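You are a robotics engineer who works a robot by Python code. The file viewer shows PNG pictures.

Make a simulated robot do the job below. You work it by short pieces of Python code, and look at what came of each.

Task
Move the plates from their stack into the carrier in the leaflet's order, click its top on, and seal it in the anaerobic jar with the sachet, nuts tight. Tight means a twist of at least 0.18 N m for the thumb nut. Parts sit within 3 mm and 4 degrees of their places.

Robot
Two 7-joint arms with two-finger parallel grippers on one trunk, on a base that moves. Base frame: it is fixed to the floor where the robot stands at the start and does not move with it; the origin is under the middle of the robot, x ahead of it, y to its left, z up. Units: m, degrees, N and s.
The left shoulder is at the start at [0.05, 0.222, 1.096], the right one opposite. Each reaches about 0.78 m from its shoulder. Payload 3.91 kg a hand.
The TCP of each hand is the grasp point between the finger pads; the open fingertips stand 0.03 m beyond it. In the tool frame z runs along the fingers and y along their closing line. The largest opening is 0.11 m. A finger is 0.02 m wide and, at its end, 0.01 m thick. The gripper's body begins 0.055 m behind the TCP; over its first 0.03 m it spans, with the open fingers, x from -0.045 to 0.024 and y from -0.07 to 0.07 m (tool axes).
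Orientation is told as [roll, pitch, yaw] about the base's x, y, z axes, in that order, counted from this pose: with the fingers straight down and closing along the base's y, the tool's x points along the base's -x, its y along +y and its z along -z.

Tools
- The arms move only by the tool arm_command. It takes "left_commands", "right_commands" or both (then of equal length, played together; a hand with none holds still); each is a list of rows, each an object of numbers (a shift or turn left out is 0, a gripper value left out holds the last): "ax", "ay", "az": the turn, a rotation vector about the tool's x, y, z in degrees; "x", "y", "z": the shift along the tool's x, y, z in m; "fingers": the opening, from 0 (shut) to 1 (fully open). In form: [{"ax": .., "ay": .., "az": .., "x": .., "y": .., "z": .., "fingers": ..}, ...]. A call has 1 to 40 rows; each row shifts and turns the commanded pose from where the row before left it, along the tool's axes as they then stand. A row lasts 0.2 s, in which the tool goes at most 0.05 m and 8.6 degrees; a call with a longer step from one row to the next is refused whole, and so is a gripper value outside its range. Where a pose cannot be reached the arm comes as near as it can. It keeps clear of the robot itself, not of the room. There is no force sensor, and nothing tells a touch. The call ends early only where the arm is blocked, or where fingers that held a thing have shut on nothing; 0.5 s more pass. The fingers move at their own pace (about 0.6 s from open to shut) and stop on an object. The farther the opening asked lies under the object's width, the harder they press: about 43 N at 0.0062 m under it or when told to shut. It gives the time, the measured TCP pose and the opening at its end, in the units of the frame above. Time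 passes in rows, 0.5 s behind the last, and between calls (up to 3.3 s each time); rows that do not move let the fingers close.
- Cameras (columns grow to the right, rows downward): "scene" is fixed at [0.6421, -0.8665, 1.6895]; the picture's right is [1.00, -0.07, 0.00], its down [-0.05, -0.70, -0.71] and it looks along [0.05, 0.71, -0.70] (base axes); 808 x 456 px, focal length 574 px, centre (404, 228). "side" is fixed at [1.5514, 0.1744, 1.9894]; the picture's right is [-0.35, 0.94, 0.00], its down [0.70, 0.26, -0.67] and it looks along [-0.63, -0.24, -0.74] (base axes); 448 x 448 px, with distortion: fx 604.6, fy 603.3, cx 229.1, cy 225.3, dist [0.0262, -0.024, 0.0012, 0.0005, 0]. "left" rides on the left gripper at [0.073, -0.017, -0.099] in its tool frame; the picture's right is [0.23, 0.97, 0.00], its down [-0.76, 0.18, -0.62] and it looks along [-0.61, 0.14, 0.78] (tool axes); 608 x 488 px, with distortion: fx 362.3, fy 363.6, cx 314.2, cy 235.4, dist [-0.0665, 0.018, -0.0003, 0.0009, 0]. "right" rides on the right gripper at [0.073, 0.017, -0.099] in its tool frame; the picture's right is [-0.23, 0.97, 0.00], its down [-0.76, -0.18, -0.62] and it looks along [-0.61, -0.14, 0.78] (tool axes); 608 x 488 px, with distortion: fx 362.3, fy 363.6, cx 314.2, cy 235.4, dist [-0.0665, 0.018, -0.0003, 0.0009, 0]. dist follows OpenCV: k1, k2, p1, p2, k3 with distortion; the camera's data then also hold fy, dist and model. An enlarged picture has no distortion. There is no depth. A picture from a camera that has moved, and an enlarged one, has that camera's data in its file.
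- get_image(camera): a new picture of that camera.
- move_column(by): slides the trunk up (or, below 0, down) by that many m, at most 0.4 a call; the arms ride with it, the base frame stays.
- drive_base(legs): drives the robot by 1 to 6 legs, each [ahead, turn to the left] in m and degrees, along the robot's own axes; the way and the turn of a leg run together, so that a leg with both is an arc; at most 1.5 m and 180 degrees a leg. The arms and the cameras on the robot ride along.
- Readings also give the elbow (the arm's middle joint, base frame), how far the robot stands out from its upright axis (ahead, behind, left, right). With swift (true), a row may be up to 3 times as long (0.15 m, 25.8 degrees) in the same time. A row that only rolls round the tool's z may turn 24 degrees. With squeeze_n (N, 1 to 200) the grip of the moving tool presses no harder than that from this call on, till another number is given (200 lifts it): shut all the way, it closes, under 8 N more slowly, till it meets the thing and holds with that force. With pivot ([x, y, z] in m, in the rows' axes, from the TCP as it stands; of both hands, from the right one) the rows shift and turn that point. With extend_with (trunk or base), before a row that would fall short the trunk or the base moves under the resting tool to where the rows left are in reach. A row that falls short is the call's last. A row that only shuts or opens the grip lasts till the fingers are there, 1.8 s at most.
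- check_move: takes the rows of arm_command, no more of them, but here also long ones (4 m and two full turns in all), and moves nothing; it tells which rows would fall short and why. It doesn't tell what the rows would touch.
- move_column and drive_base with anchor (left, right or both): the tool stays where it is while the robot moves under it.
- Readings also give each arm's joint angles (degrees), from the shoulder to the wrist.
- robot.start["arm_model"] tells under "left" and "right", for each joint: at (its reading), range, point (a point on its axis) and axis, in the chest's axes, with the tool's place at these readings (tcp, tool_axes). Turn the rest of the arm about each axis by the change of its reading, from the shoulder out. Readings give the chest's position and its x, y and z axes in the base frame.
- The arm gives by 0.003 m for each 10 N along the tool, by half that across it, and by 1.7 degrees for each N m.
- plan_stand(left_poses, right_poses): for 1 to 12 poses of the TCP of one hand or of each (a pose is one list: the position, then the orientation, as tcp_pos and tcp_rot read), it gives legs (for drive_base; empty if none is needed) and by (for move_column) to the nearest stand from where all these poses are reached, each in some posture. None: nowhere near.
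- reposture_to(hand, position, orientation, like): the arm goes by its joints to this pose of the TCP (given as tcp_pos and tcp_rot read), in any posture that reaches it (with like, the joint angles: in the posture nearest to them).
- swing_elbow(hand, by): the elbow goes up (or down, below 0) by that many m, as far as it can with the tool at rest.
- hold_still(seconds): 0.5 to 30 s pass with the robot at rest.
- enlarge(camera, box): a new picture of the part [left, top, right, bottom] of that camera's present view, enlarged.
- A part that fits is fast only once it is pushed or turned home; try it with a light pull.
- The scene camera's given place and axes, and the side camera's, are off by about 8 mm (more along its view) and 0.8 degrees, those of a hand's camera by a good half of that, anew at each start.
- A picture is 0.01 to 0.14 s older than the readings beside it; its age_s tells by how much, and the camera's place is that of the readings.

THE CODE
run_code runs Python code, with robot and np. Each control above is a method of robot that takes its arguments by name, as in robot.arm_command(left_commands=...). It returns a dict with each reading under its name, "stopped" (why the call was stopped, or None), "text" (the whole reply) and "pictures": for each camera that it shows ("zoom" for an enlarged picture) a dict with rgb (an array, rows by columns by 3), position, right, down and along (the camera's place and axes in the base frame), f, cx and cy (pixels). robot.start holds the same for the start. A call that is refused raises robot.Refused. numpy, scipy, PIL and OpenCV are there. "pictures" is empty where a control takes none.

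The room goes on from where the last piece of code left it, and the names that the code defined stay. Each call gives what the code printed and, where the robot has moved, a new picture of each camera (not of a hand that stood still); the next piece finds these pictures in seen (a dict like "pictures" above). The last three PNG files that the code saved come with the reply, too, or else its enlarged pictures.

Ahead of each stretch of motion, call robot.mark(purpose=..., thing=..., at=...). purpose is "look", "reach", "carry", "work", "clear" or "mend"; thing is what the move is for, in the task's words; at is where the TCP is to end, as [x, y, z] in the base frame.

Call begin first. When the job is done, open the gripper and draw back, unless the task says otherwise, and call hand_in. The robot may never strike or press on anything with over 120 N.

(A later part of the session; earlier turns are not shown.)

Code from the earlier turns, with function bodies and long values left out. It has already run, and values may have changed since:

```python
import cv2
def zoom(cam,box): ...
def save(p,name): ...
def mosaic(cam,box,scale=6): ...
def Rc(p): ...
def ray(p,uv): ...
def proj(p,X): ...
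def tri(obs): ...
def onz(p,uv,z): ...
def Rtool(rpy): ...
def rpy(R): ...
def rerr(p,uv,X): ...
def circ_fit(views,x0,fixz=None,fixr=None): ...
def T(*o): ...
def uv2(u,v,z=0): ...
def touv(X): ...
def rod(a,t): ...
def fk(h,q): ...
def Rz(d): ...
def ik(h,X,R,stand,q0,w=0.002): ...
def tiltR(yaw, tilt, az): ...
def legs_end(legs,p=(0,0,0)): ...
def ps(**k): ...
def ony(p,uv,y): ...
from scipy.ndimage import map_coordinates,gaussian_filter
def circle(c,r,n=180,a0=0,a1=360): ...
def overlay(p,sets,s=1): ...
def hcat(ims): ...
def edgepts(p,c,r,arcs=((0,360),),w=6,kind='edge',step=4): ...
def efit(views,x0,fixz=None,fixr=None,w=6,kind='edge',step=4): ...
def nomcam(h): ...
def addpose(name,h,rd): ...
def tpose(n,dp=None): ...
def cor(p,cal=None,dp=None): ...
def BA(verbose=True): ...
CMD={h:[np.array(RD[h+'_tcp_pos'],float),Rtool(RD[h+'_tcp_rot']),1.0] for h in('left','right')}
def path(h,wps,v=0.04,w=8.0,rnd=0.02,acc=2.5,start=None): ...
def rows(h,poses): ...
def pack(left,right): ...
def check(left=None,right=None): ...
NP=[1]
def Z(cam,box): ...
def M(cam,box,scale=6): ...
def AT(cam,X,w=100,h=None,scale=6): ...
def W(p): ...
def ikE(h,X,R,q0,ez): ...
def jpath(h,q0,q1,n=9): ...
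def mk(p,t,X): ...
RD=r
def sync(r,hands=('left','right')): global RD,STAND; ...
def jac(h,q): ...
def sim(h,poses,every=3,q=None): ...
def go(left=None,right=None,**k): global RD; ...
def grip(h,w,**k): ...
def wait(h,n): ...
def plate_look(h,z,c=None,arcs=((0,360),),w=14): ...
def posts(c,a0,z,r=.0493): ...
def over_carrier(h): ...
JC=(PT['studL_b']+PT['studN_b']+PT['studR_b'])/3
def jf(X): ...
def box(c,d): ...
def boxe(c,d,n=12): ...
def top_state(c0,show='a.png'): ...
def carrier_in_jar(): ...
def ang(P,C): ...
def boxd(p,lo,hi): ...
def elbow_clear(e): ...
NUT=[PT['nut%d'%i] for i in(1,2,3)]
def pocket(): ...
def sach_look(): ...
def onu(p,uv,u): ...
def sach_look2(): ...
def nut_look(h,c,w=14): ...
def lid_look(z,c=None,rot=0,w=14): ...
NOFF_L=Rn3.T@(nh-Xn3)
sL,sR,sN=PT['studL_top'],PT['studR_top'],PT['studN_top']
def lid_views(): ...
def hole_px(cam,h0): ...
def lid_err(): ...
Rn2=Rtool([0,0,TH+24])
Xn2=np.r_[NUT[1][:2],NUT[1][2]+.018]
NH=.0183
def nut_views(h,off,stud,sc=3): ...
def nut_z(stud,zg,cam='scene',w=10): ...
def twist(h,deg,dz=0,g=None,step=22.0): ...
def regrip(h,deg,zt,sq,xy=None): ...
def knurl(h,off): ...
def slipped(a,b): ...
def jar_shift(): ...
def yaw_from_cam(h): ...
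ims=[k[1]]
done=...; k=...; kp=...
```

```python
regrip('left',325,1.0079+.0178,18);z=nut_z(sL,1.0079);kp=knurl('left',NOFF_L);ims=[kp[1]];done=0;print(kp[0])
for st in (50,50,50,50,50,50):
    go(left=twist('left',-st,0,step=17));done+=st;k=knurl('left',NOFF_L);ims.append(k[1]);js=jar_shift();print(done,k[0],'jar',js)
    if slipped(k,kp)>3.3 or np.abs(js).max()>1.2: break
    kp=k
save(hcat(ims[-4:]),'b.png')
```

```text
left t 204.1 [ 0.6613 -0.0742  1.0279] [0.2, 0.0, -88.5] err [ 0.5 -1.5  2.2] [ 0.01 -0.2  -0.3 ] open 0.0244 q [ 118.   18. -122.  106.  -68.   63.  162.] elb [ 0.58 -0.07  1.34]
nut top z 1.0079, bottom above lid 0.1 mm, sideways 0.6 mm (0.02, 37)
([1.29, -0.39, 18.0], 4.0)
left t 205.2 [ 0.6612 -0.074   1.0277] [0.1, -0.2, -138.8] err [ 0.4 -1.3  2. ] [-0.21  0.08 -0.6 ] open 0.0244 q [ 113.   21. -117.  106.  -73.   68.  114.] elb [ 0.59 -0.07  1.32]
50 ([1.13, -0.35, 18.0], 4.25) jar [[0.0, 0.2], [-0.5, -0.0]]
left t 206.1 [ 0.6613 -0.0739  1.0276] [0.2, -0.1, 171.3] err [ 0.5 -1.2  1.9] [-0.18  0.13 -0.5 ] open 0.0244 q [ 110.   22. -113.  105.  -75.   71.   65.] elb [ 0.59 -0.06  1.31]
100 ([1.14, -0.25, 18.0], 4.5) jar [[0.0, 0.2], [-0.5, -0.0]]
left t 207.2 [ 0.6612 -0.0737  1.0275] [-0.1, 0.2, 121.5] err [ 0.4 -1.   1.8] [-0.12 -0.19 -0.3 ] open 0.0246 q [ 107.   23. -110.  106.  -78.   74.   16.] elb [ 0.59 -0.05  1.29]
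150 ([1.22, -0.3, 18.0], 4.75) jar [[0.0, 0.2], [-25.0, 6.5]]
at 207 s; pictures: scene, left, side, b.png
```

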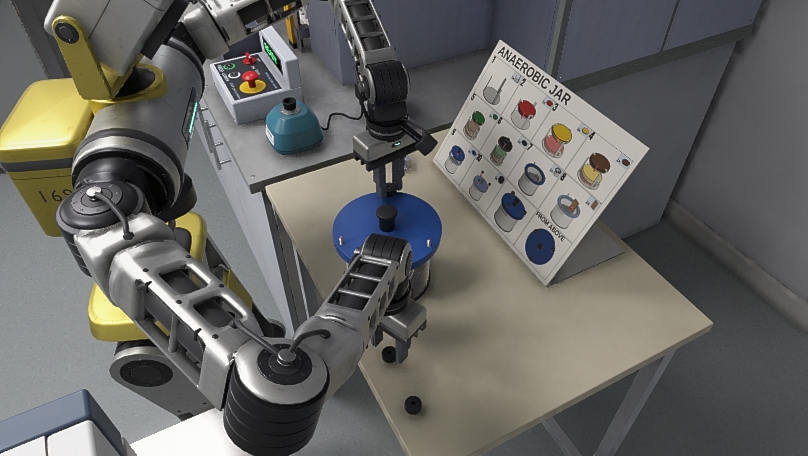

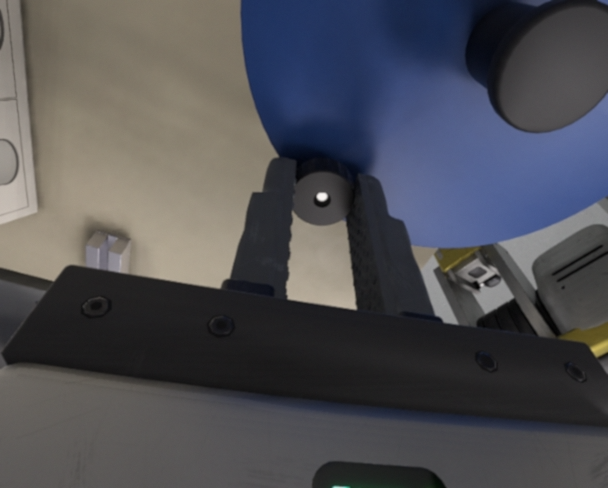

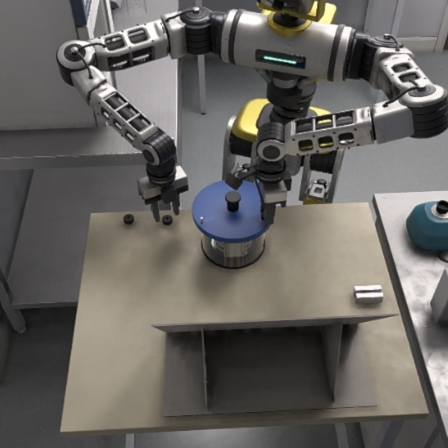

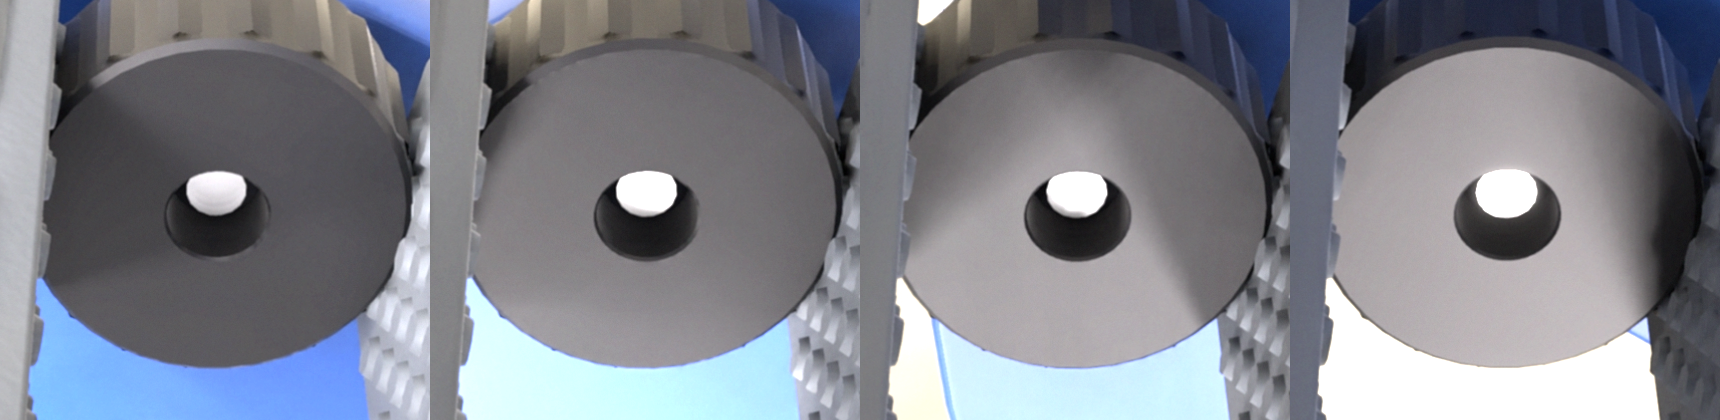

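```python
kp=k;ims=[k[1]]
for st in (30,30,30,30,30,25):
    go(left=twist('left',-st,0,step=15));done+=st;k=knurl('left',NOFF_L);ims.append(k[1]);js=jar_shift();print(done,k[0],'jar',js)
    if slipped(k,kp)>3.3 or np.abs(js[0]).max()>1.2: break
    kp=k
save(hcat(ims[-4:]),'b.png');a,s,c=nut_views('left',NOFF_L,sL)
```

```text
left t 207.9 [ 0.66   -0.0733  1.0272] [-0.1, 0.1, 91.7] err [-0.8 -0.6  1.5] [-0.1 -0.1 -0.1] open 0.0251 q [ 105.   24. -108.  106.  -79.   76.  -14.] elb [ 0.59 -0.05  1.28]
180 ([1.28, -0.31, 18.0], 19.25) jar [[0.0, 0.2], [-0.5, -0.0]]
at 208 s; pictures: scene, left, side, b.png, a.png
```

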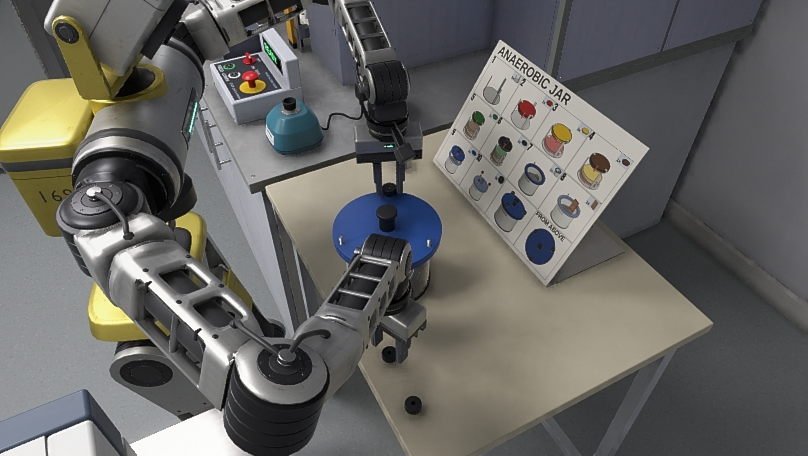

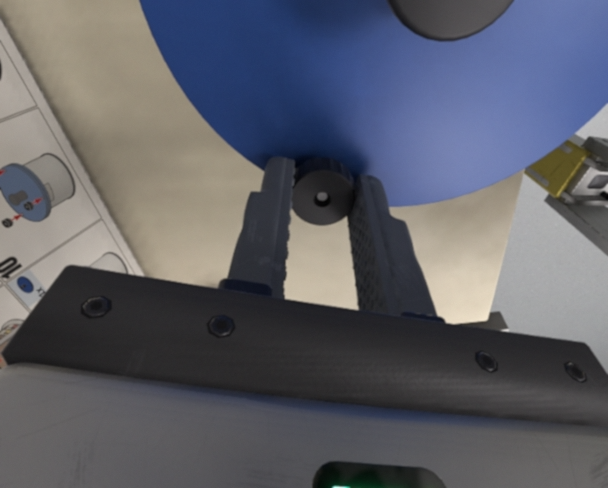

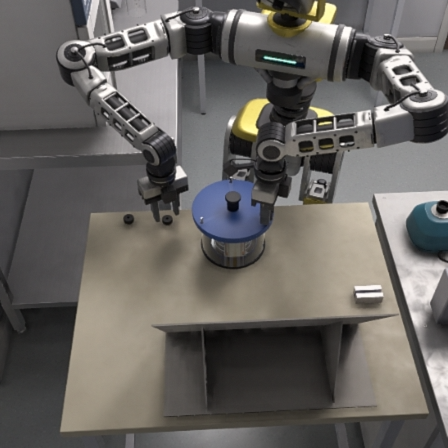

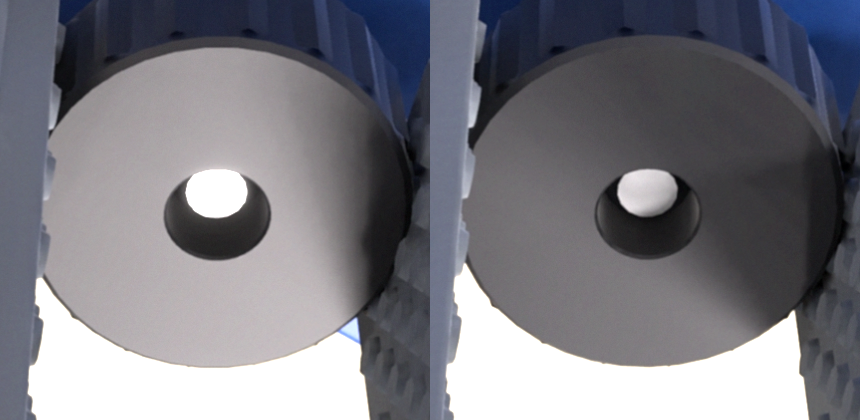

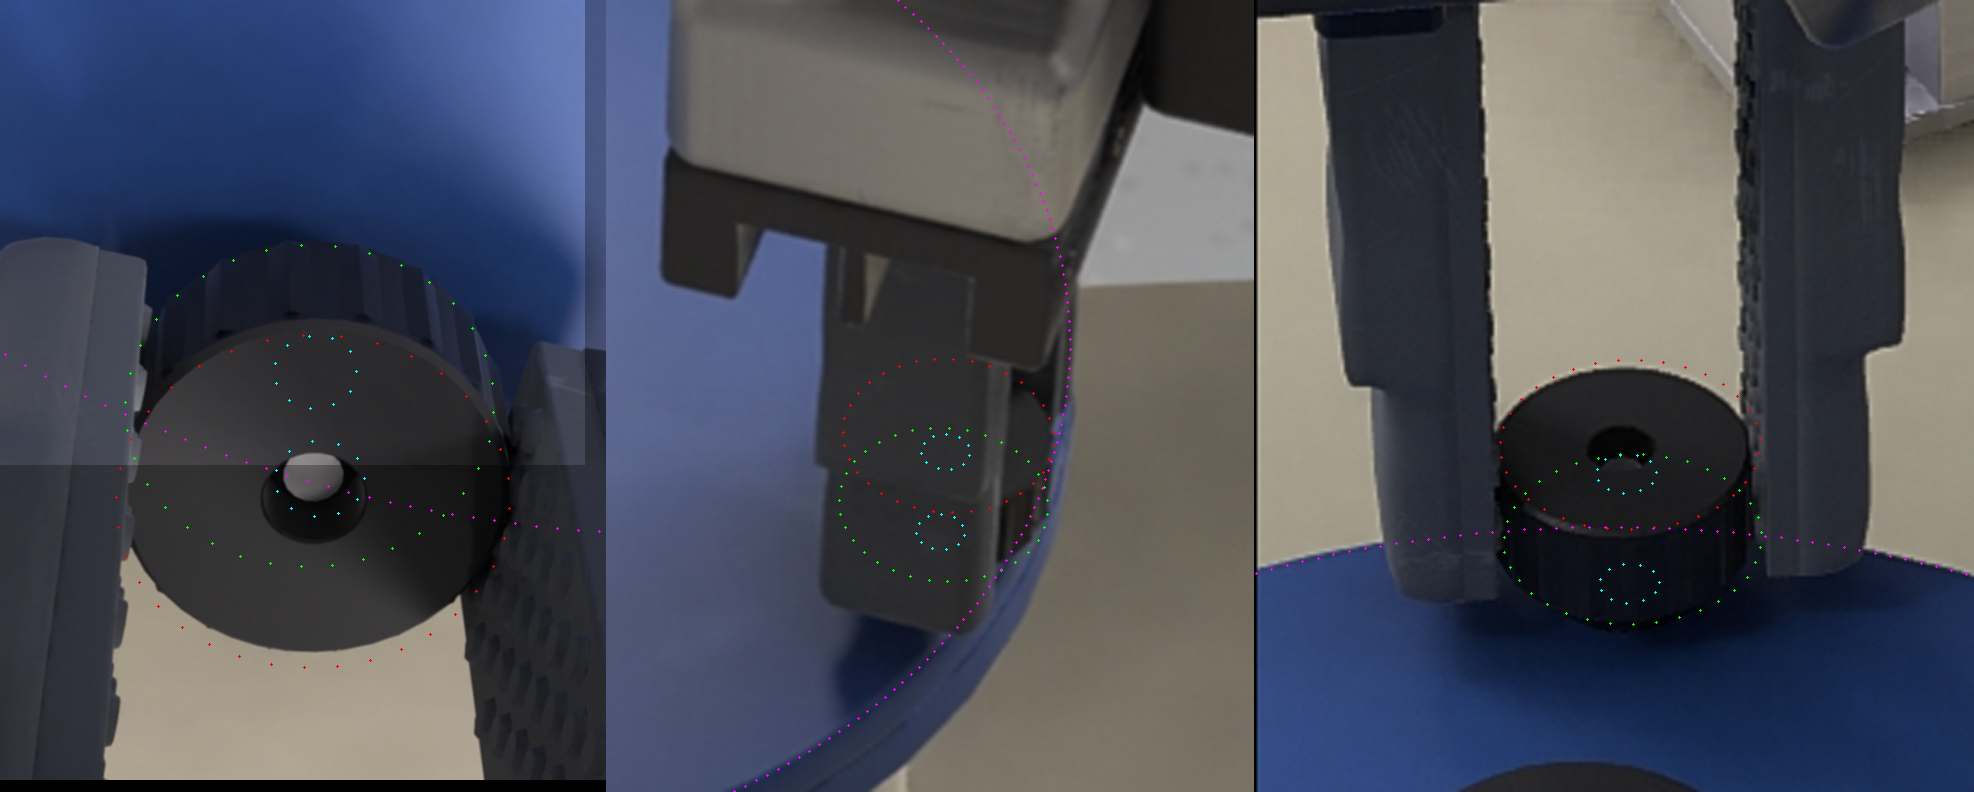

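```python
def hand_pic(h):
    p=robot.enlarge(camera=h,box=[0,0,608,300])['pictures']['zoom'];p['cam']=h;p['pose']=h[0].upper()+str(NP[0]);return p
def springback(h,p0,p1,zsc):
    g0,g1=[cv2.cvtColor(p['rgb'],cv2.COLOR_RGB2GRAY) for p in(p0,p1)]
    return g0,g1
def yaw_probe(h,pts):
    return [AT(h,p,50,50,6) for p in pts]
def yaw_change(h,A,B,pts):
    X=CMD[h][0];rowsA=[];rhs=[]
    for a,b,p in zip(A,B,pts):
        g0,g1=[gaussian_filter(x['rgb'].astype(np.float32).mean(2),1.5) for x in(a,b)]
        Wm=np.eye(2,3,dtype=np.float32);cc,Wm=cv2.findTransformECC(g0[30:-30,30:-30].copy(),g1[30:-30,30:-30].copy(),Wm,cv2.MOTION_TRANSLATION)
        uv=proj(cor(a),p)[0];d=onz(cor(a),uv+Wm[:,2],p[2])-p;r=p-X
        rowsA+=[[1,0,-r[1]],[0,1,r[0]]];rhs+=[-d[0],-d[1]]
    x=np.linalg.lstsq(np.array(rowsA),np.array(rhs),rcond=None)[0];return round(np.degrees(x[2]),3),np.round(x[:2]*1000,2)
kp=k;X,R,_=CMD['left']
go(left=[(X,R,0)]+twist('left',-10,0,step=5),squeeze_n=25);k=knurl('left',NOFF_L);print(kp[0],k[0],jar_shift())
pts=[np.r_[JC[:2],1.024]+uv2(.008,.016),uv2(.80,-.33,.90),uv2(.41,-.05,.858)]
A=yaw_probe('left',pts)
mk('clear','thumb nut',X+[0,0,.06]);grip('left',.04)
B=yaw_probe('left',pts);print('spring-back',yaw_change('left',A,B,pts));k2=knurl('left',NOFF_L);print(k2[0])
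save(hcat([kp[1],k[1],k2[1]]),'b.png');save(hcat([x['rgb'] for x in A+B]),'a.png')
```

```text
left t 209.0 [ 0.6597 -0.0739  1.0274] [0.0, 0.0, 81.3] err [-1.1 -1.2  1.7] [ 0.   0.  -0.5] open 0.025 q [ 104.   24. -107.  106.  -80.   76.  -24.] elb [ 0.6  -0.05  1.28]
([1.28, -0.31, 18.0], 19.25) ([0.2, -0.28, 18.0], 9.25) [[0.0, 0.2], [-0.5, -0.0]]
left t 209.5 [ 0.6616 -0.0737  1.0269] [0.0, 0.0, 81.3] err [ 0.8 -1.   1.2] [ 0.   0.  -0.5] open 0.0398 q [ 104.   24. -107.  105.  -80.   76.  -24.] elb [ 0.6  -0.06  1.28]
spring-back (np.float64(-0.319), array([0.74, 0.57]))
([0.49, 0.83, 18.0], 11.75)
at 210 s; pictures: scene, left, side, b.png, a.png
```

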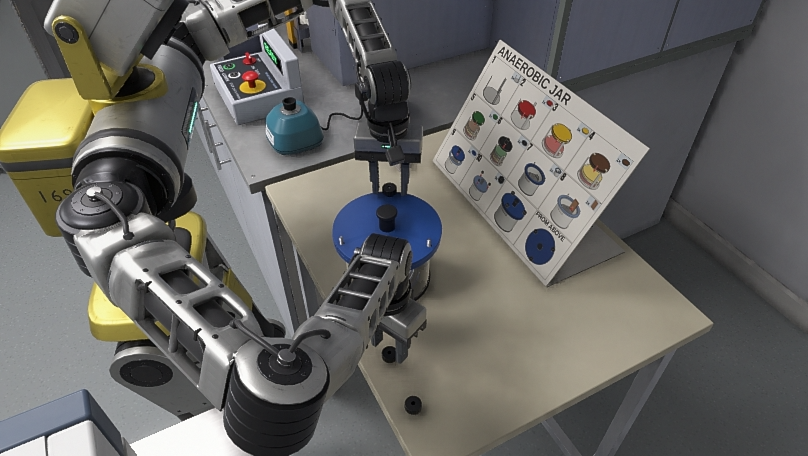

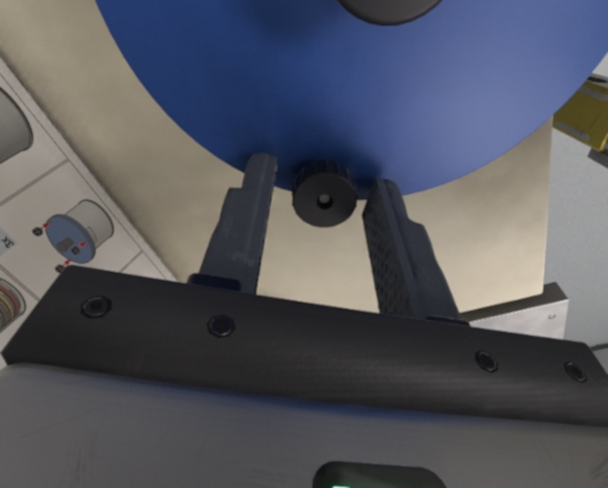

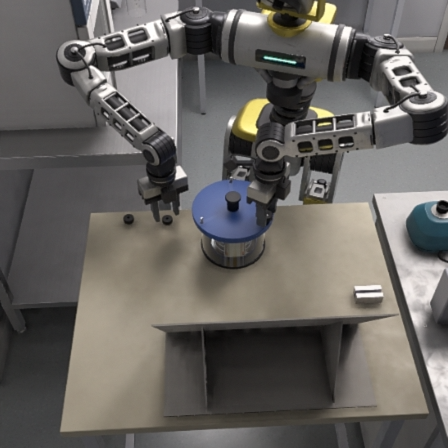

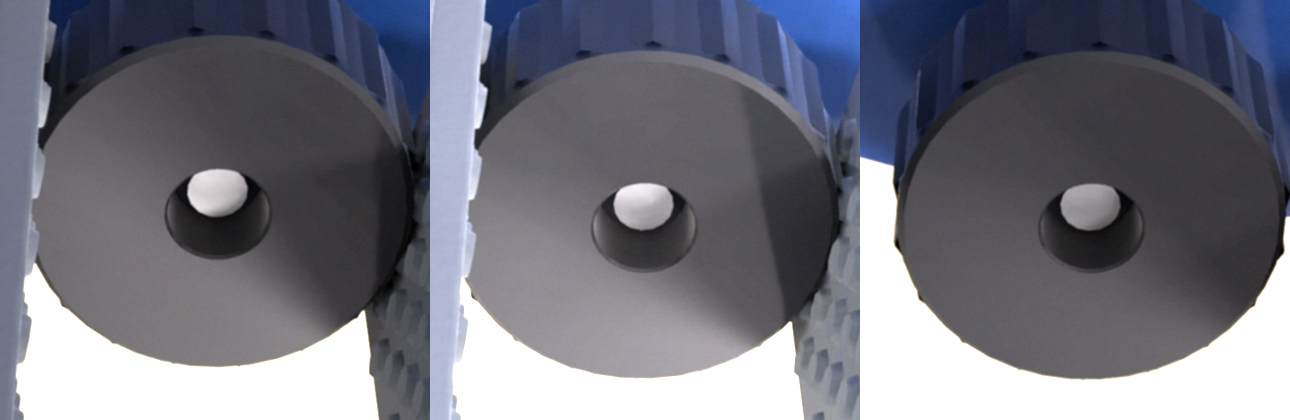

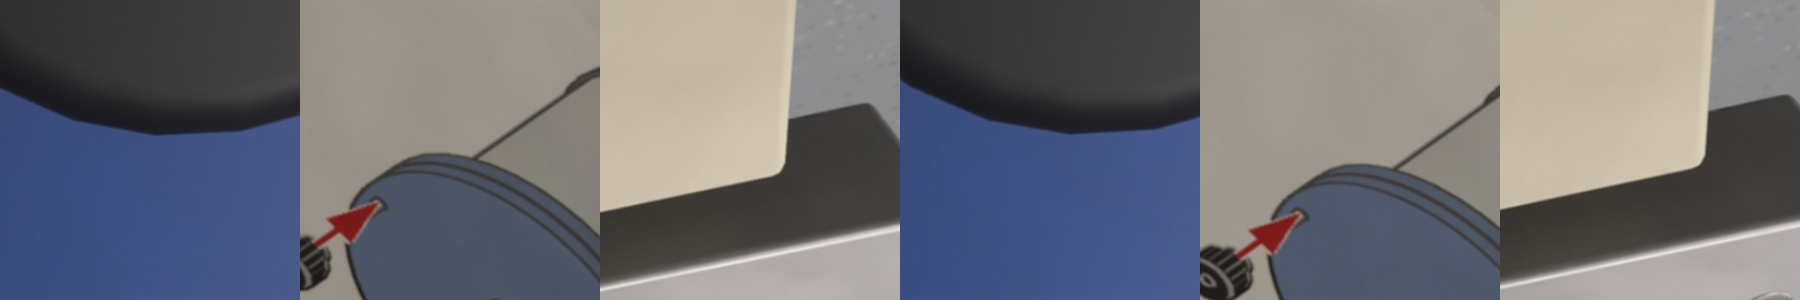

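```python
print(CMD)
print({k:v for k,v in RD.items() if k not in('pictures','text')})
print(NUT, sL,sN,sR, Xn2)
ps=[robot.get_image(camera=c)['pictures'][c] for c in ['scene','side','right']]
from PIL import Image
Image.fromarray(ps[0]['rgb']).save('a.png');Image.fromarray(ps[1]['rgb']).save('b.png');Image.fromarray(ps[2]['rgb']).save('c.png')
```

```text
{'left': [array([ 0.6608, -0.0727,  1.0257]), array([[-0.1426, -0.9898,  0.    ],
       [-0.9898,  0.1426,  0.    ],
       [ 0.    ,  0.    , -1.    ]]), 0.36363636363636365], 'right': [array([ 0.6446, -0.3359,  0.9152]), array([[-0.6717, -0.7408,  0.    ],
       [-0.7408,  0.6717,  0.    ],
       [-0.    ,  0.    , -1.    ]]), 0.3636363636363636]}
{'stopped': None, 't': 209.5, 'left_tcp_pos': [0.6616, -0.0737, 1.0269], 'left_tcp_rot': [0.0, 0.0, 81.3], 'left_opening': 0.0398, 'left_joint angles': [104.5, 23.8, -106.6, 105.2, -79.8, 76.3, -23.8], 'left_elbow': [0.5715, 0.1918, 1.2833], 'right_tcp_pos': [0.6451, -0.3356, 0.9166], 'right_tcp_rot': [-0.2, -0.1, 47.9], 'right_opening': 0.0406, 'right_joint angles': [87.3, 53.4, -109.8, 118.2, -102.5, 71.6, -157.3], 'right_elbow': [0.5376, -0.5856, 1.2002], "left joints allow a turn about the tool's z of": [150.0, -220.0], 'trunk travel left (down, up)': [-0.458, 0.024], 'robot x, y, heading': [0.2642, -0.1512, 3.2], 'stands out': [0.459, 0.293, 0.387, 0.516], 'chest position': [0.2669, -0.1522, 1.218], 'chest axes': [[0.9982, 0.0598, 0.0], [-0.0598, 0.9982, 0.0], [0.0, 0.0, 1.0]]}
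[array([ 0.676 , -0.4283,  0.8772]), array([ 0.6446, -0.3359,  0.8772]), array([0.7689, 0.2161, 0.8772])] [ 0.6605 -0.0735  1.0041] [ 0.5743 -0.1911  1.004 ] [ 0.7192 -0.207   1.0041] [ 0.6446 -0.3359  0.8952]
at 210 s; pictures: a.png, b.png, c.png
```

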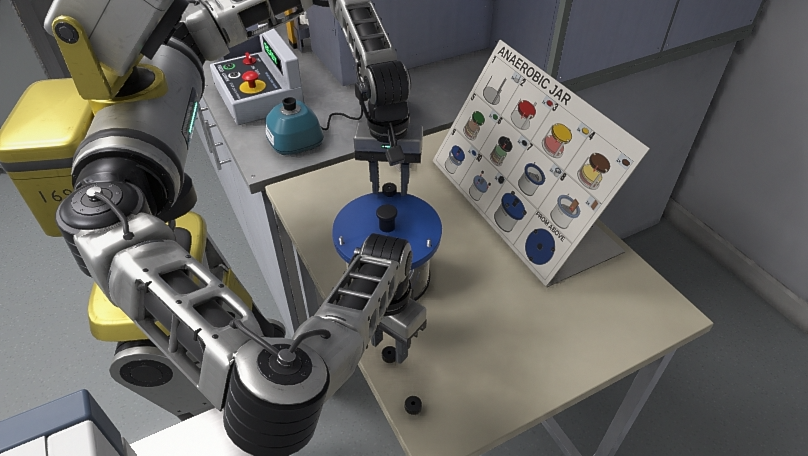

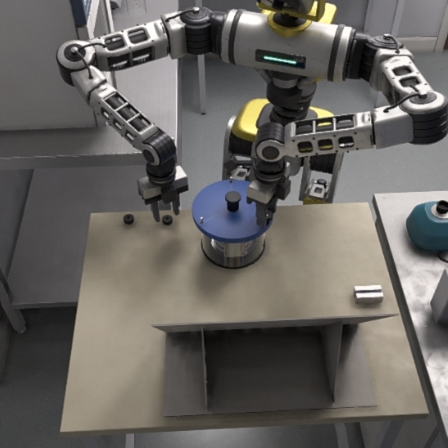

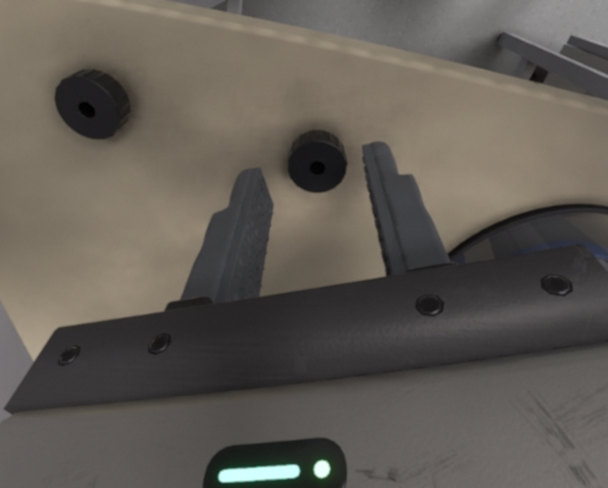

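```python
c2,im=nut_look('right',NUT[1]); save(im,'a.png')
print(c2, touv(c2), touv(sN), touv(sR), touv(JC))
XL,RL,_=CMD['left']
PL=path('left',[(XL+[0,0,.07],None,None),(uv2(.56,-.12,1.11),None,None)])
sim('left',PL,3)
for nm,s in (('N',sN),('R',sR)):
    for yaw in (60,80,100):
        print(nm,yaw)
        st=[Xn2,Rn2,0]
        P=path('right',[(Xn2+[0,0,.17],None,None),(s+[0,0,.065],Rtool([0,0,yaw]),None),(s+[0,0,.0424],None,None)],start=st)
        sim('right',P,100)
```

```text
nut rim (array([ 0.6441, -0.3353,  0.8772,  0.013 ]), 0.02, 51) hole (array([ 0.6442, -0.3352,  0.8772,  0.0034]), 0.01, 37) off [-0.3  0.7  0. ]
[ 0.6442 -0.3352  0.8772] [ 0.4542 -0.5667  0.8772] [ 0.4484 -0.4066  1.004 ] [ 0.5745 -0.4796  1.0041] [ 0.5326 -0.4068  0.9815]
0 [ 0.575 -0.333  1.034] [ 105.   24. -106.  105.  -79.   77.  -24.] elbow [ 0.596 -0.052  1.284] wrist [ 0.575 -0.333  1.224]
3 [ 0.573 -0.298  1.097] [ 112.   32. -102.  110.  -72.   84.  -26.] elbow [ 0.584 -0.011  1.312] wrist [ 0.573 -0.298  1.287]
6 [ 0.565 -0.186  1.106] [ 117.   55. -103.  126.  -72.   88.  -32.] elbow [0.545 0.102 1.297] wrist [ 0.565 -0.186  1.296]
9 [ 0.56 -0.12  1.11] [ 120.   69. -103.  132.  -72.   94.  -40.] elbow [0.502 0.161 1.273] wrist [ 0.56 -0.12  1.3 ]
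N 60
0 [ 0.454 -0.567  0.903] [  86.   52. -110.  117. -103.   70. -157.] elbow [ 0.255 -0.75   1.195] wrist [ 0.454 -0.567  1.093]
11 [ 0.448 -0.407  1.046] [ 102.   28.  -97.  125.  -82.   83. -141.] elbow [ 0.358 -0.679  1.27 ] wrist [ 0.448 -0.407  1.236]
N 80
0 [ 0.454 -0.567  0.903] [  86.   52. -110.  117. -103.   70. -157.] elbow [ 0.255 -0.75   1.195] wrist [ 0.454 -0.567  1.093]
11 [ 0.448 -0.407  1.046] [ 101.   28.  -96.  125.  -82.   83. -160.] elbow [ 0.359 -0.679  1.267] wrist [ 0.448 -0.407  1.236]
N 100
0 [ 0.454 -0.567  0.904] [  86.   52. -110.  117. -103.   70. -157.] elbow [ 0.255 -0.751  1.195] wrist [ 0.454 -0.567  1.094]
13 [ 0.448 -0.407  1.046] [ 101.   28.  -96.  125.  -83.   84. -180.] elbow [ 0.359 -0.68   1.264] wrist [ 0.448 -0.407  1.236]
R 60
0 [ 0.454 -0.567  0.903] [  86.   52. -110.  117. -103.   70. -157.] elbow [ 0.255 -0.75   1.195] wrist [ 0.454 -0.567  1.093]
11 [ 0.575 -0.48   1.046] [  99.   27.  -98.   95.  -82.   85. -169.] elbow [ 0.364 -0.676  1.257] wrist [ 0.575 -0.48   1.236]
R 80
0 [ 0.454 -0.567  0.903] [  86.   52. -110.  117. -103.   70. -157.] elbow [ 0.255 -0.75   1.195] wrist [ 0.454 -0.567  1.093]
11 [ 0.575 -0.48   1.046] [  99.   27.  -97.   95.  -83.   86. -189.] elbow [ 0.364 -0.677  1.255] wrist [ 0.575 -0.48   1.236]
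R 100
0 [ 0.454 -0.567  0.904] [  86.   52. -110.  117. -103.   70. -157.] elbow [ 0.255 -0.751  1.195] wrist [ 0.454 -0.567  1.094]
13 [ 0.575 -0.48   1.046] [  98.   27.  -97.   95.  -83.   86. -209.] elbow [ 0.364 -0.677  1.252] wrist [ 0.574 -0.48   1.236]
at 210 s; pictures: a.png
```

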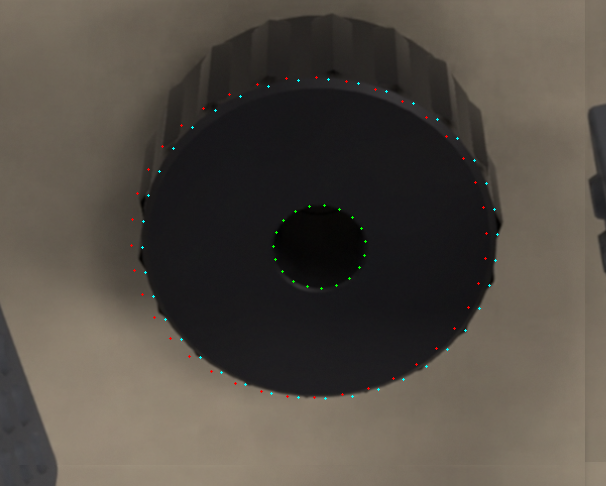

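```python
PL=path('left',[(XL+[0,0,.065],None,None),(uv2(.56,-.16,1.11),None,None)])
mk('clear','thumb nut',PL[-1][0]); ok=go(left=PL)
if ok:
    Xn2=np.r_[(c2[:2]+NUT[1][:2])/2,0.8952-0.0004]
    mk('reach','thumb nut',Xn2)
    P=path('right',[(Xn2,None,None,.02)],acc=1.5)
    P+=[(Xn2,Rn2,P[-1][2]),(Xn2,Rn2,0)]
    go(right=P,squeeze_n=18)
    c2b,im=nut_look('right',c2); save(im,'a.png')
    NOFF_R=Rn2.T@(c2b-Xn2); print(NOFF_R*1000, NOFF_L*1000)
```

```text
left t 211.8 [0.577  0.079  1.1107] [-0.2, 0.3, 81.3] err [ 0.1 -0.6  0.7] [-0.33 -0.15 -0.5 ] open 0.0398 q [ 119.   60. -104.  129.  -72.   90.  -35.] elb [0.53 0.13 1.29]
right t 213.8 [ 0.6437 -0.3362  0.8965] [-0.2, -0.1, 47.9] err [-0.7 -0.6  1.7] [-0.06 -0.22  0.1 ] open 0.0244 q [  85.   52. -111.  117. -105.   70. -157.] elb [ 0.26 -0.75  1.19]
nut rim (array([ 0.6442, -0.3358,  0.8772,  0.013 ]), 0.05, 51) hole (array([ 0.6444, -0.3355,  0.8772,  0.0033]), 0.01, 32) off [ 0.1 -0.3  0. ]
[-0.0223  0.0702 17.5815] [ 0.4423 -0.1419 18.    ]
at 214 s; pictures: scene, right, left, side, a.png
```

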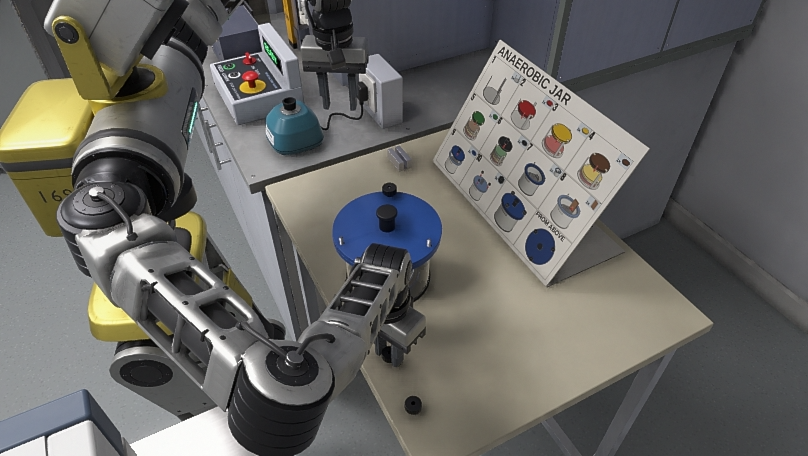

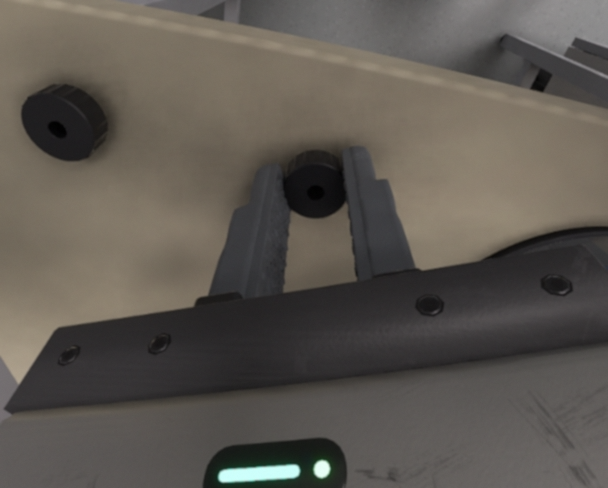

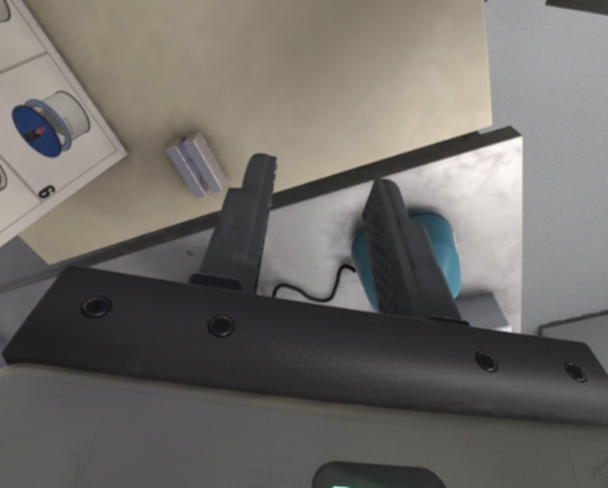

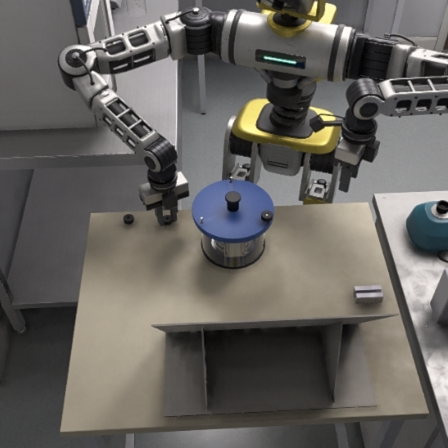

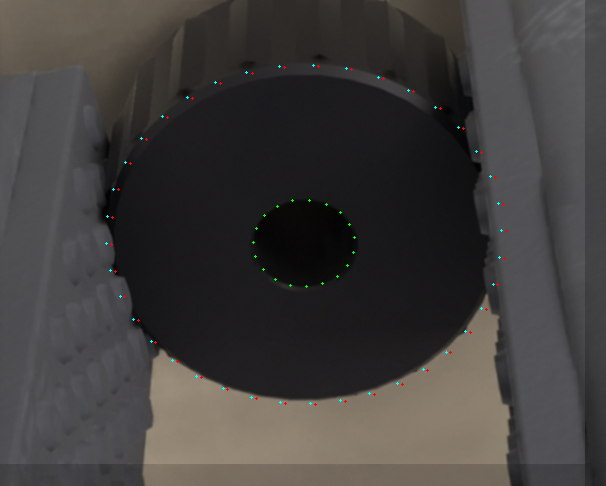

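```python
nut_z(sL,1.0075,'scene');nut_z(sL,1.0075,'side')
save(hcat([AT('scene',sL,30,30,6)['rgb'],AT('side',sL,30,30,6)['rgb']]),'a.png')
def simc(h,P,q=None,show=False):
    q=np.array(RD[h+'_joint angles'] if q is None else q,float);cl=[]
    for p in P:
        q=sim(h,[p],0,q);cl.append(elbow_clear(W(fk(h,q)[2][3])))
    print('  q',np.round(q),'elbow',np.round(touv(W(fk(h,q)[2][3])),3),'min clear %.3f'%min(cl), np.round(cl,3) if show else '')
    return q
def tw(X,R,deg):
    n=int(np.ceil(abs(deg)/22));return [(X,Rz(deg*k/n)@R,0) for k in range(1,n+1)]
Xn1=NUT[0]+[0,0,.018]
for nm,s,yaw,s2,yaw2 in (('N',sN,79,sR,51),('R',sR,51,sN,79)):
    print(nm)
    P=path('right',[(Xn2+[0,0,.16],None,None),(s+[0,0,.06],Rtool([0,0,yaw]),None),(s+[0,0,.024],None,None)])
    q=simc('right',P);X,R,_=P[-1]
    P=tw(X,R,-190);q=simc('right',P,q);X,R,_=P[-1]
    for back in (0,80,160):
        R1=Rz(back)@R
        P=path('right',[(X+[0,0,.05],None,None),(Xn1+[0,0,.14]+.04*uv2(1,1),Rz(back/2)@R,None),(Xn1+[0,0,.02],R1,None),(Xn1,None,None)],start=(X,R,0))
        print(' back',back);q1=simc('right',P,q,True)
```

```text
nut top z 1.0073, bottom above lid -0.5 mm, sideways 0.6 mm (0.15, 34)
nut top z 1.0099, bottom above lid 2.1 mm, sideways 0.9 mm (0.56, 24)
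N
  q [  99.   28.  -98.  125.  -86.   82. -159.] elbow [ 0.361 -0.679  1.256] min clear 0.035 
  q [ 105.   27. -104.  125.  -83.   77.   31.] elbow [ 0.36  -0.674  1.281] min clear 0.164 
 back 0
  q [  90.   63. -116.  108.  -99.   65.  -18.] elbow [ 0.204 -0.765  1.208] min clear -0.002 [ 0.162  0.156  0.139  0.115  0.089  0.067  0.048  0.033  0.021  0.011  0.002 -0.002 -0.002 -0.001]
 back 80
  q [  89.   63. -114.  108.  -99.   66.  -98.] elbow [ 0.203 -0.765  1.204] min clear -0.005 [ 0.162  0.155  0.136  0.11   0.084  0.061  0.042  0.029  0.019  0.011  0.004 -0.002 -0.005 -0.004 -0.002]
 back 160
  q [  87.   63. -112.  108. -100.   67. -178.] elbow [ 0.201 -0.766  1.201] min clear -0.007 [ 0.162  0.157  0.145  0.13   0.114  0.099  0.085  0.072  0.06   0.049  0.04   0.031  0.025  0.021  0.016  0.012  0.009  0.005  0.002 -0.002 -0.004 -0.007
 -0.007 -0.006 -0.004]
R
  q [  98.   27.  -99.   95.  -84.   84. -160.] elbow [ 0.365 -0.676  1.248] min clear 0.035 
  q [ 104.   26. -107.   95.  -79.   78.   29.] elbow [ 0.365 -0.67   1.275] min clear 0.169 
 back 0
  q [  94.   62. -120.  108.  -97.   64.   10.] elbow [ 0.208 -0.765  1.215] min clear 0.001 [0.169 0.163 0.146 0.117 0.086 0.055 0.031 0.014 0.005 0.001 0.001 0.003]
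 back 80
  q [  92.   62. -118.  108.  -98.   65.  -70.] elbow [ 0.206 -0.765  1.21 ] min clear -0.002 [ 0.169  0.164  0.15   0.127  0.101  0.075  0.05   0.03   0.018  0.011  0.005 -0.001 -0.002 -0.001  0.001]
 back 160
  q [  90.   63. -116.  108.  -99.   66. -150.] elbow [ 0.204 -0.765  1.207] min clear -0.005 [ 0.169  0.165  0.157  0.145  0.132  0.118  0.105  0.091  0.078  0.065  0.051  0.038  0.028  0.021  0.017  0.013  0.01   0.006  0.003  0.    -0.002 -0.005
 -0.004 -0.003 -0.001]
at 214 s; pictures: a.png
```

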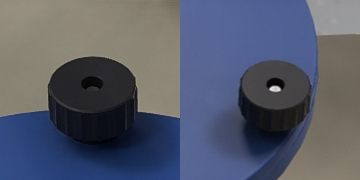

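```python
RR=Rtool([0,0,52]); HovR=sR+[0,0,.006+NH]-RR@NOFF_R-[0,0,.0005]
P=path('right',[(Xn2+[0,-.002,.08],None,None,.035),(Xn2+[.022,.025,.172],None,None),(HovR+[0,0,.016],RR,None),(HovR,None,None,.012)])
for X,R,g in P: print(np.round(X,3),'r %.3f'%np.linalg.norm((X-JC)[:2]),'nut bottom %.3f'%(X[2]-.036))
bad=[X for X,R,g in P if np.linalg.norm((X-JC)[:2])<.094+.04 and X[2]-.036<1.005]
print(bad)
if not bad:
    mk('carry','thumb nut',sR+[0,0,.024]); go(right=P)
    a,s,c=nut_views('right',NOFF_R,sR)
```

```text
[ 0.644 -0.336  0.902] r 0.179 nut bottom 0.866
[ 0.644 -0.336  0.922] r 0.179 nut bottom 0.886
[ 0.645 -0.336  0.953] r 0.179 nut bottom 0.917
[ 0.649 -0.332  0.987] r 0.175 nut bottom 0.951
[ 0.656 -0.324  1.022] r 0.167 nut bottom 0.986
[ 0.666 -0.308  1.05 ] r 0.152 nut bottom 1.014
[ 0.68  -0.284  1.063] r 0.130 nut bottom 1.027
[ 0.696 -0.252  1.064] r 0.105 nut bottom 1.028
[ 0.71  -0.225  1.06 ] r 0.089 nut bottom 1.024
[ 0.718 -0.21   1.054] r 0.085 nut bottom 1.018
[ 0.719 -0.207  1.048] r 0.084 nut bottom 1.012
[ 0.719 -0.207  1.045] r 0.084 nut bottom 1.009
[]
right t 216.5 [ 0.7197 -0.2069  1.0458] [-0.1, 0.2, 51.9] err [0.5 0.1 0.4] [-0.22  0.04 -0.1 ] open 0.0239 q [  99.   27.  -98.   95.  -82.   85. -161.] elb [ 0.36 -0.67  1.26]
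at 217 s; pictures: scene, right, side, a.png
```

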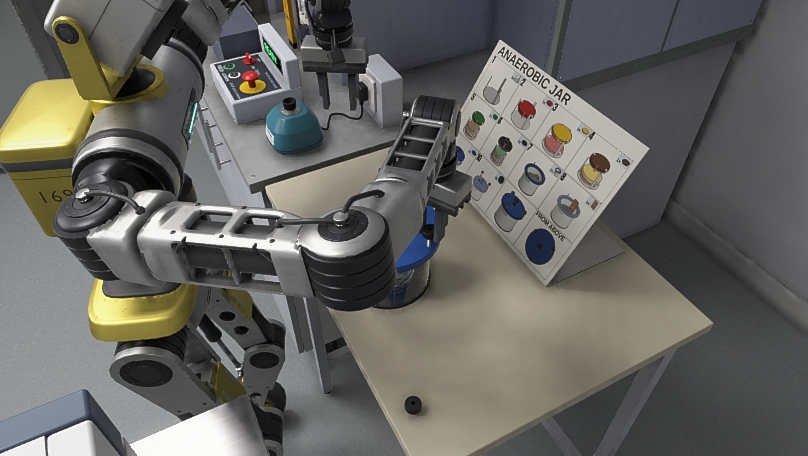

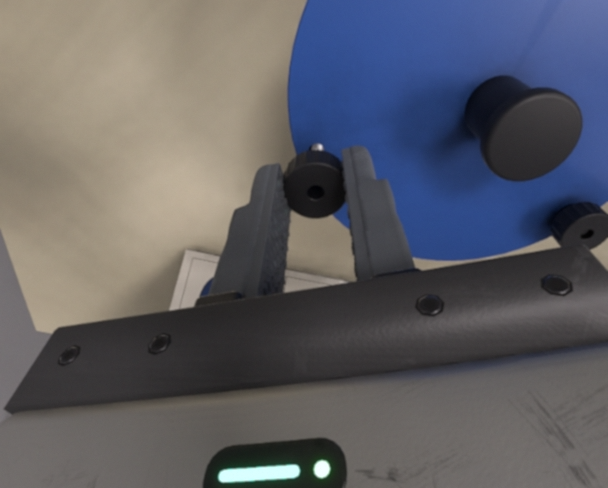

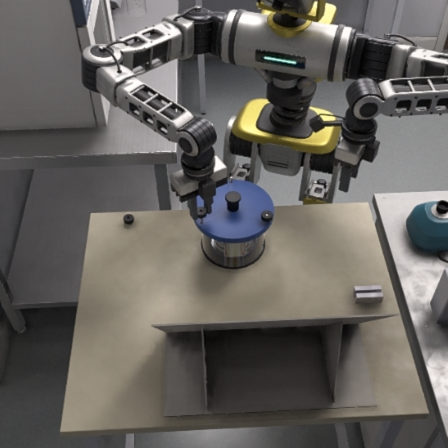

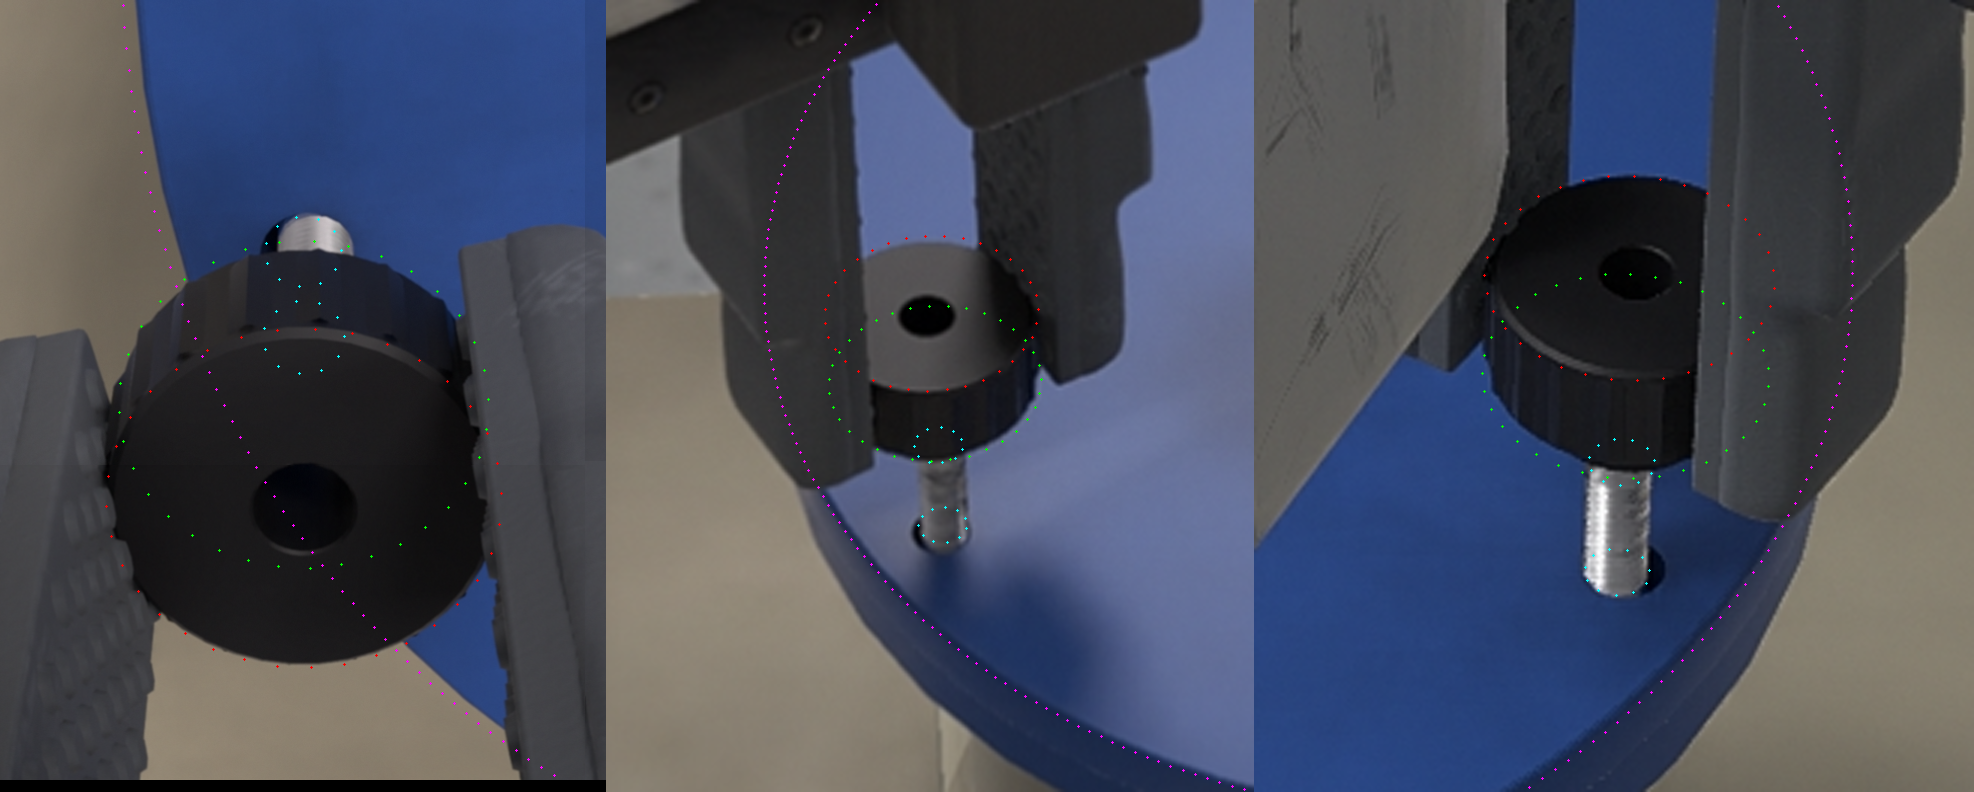

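```python
XR=np.r_[HovR[:2]+[-.0006,.0008],1.028]
P=[(np.r_[XR[:2],z],RR,0) for z in (1.0425,1.0395,1.0365,1.0335,1.0305,1.028)]
go(right=P)
a,s,c=nut_views('right',NOFF_R,sR)
nut_z(sR,1.0114,'scene');k0=knurl('right',NOFF_R);print(k0[0]);save(k0[1],'b.png')
```

```text
right t 217.9 [ 0.7192 -0.2076  1.0299] [-0.1, 0.1, 51.9] err [ 0.6 -1.4  1.9] [-0.14 -0.02 -0.1 ] open 0.0239 q [  98.   27.  -99.   96.  -84.   84. -161.] elb [ 0.37 -0.68  1.25]
nut top z 1.0128, bottom above lid 5.0 mm, sideways 0.6 mm (0.15, 37)
([-0.03, 0.11, 17.58], 2.75)
at 218 s; pictures: scene, right, side, a.png, b.png
```

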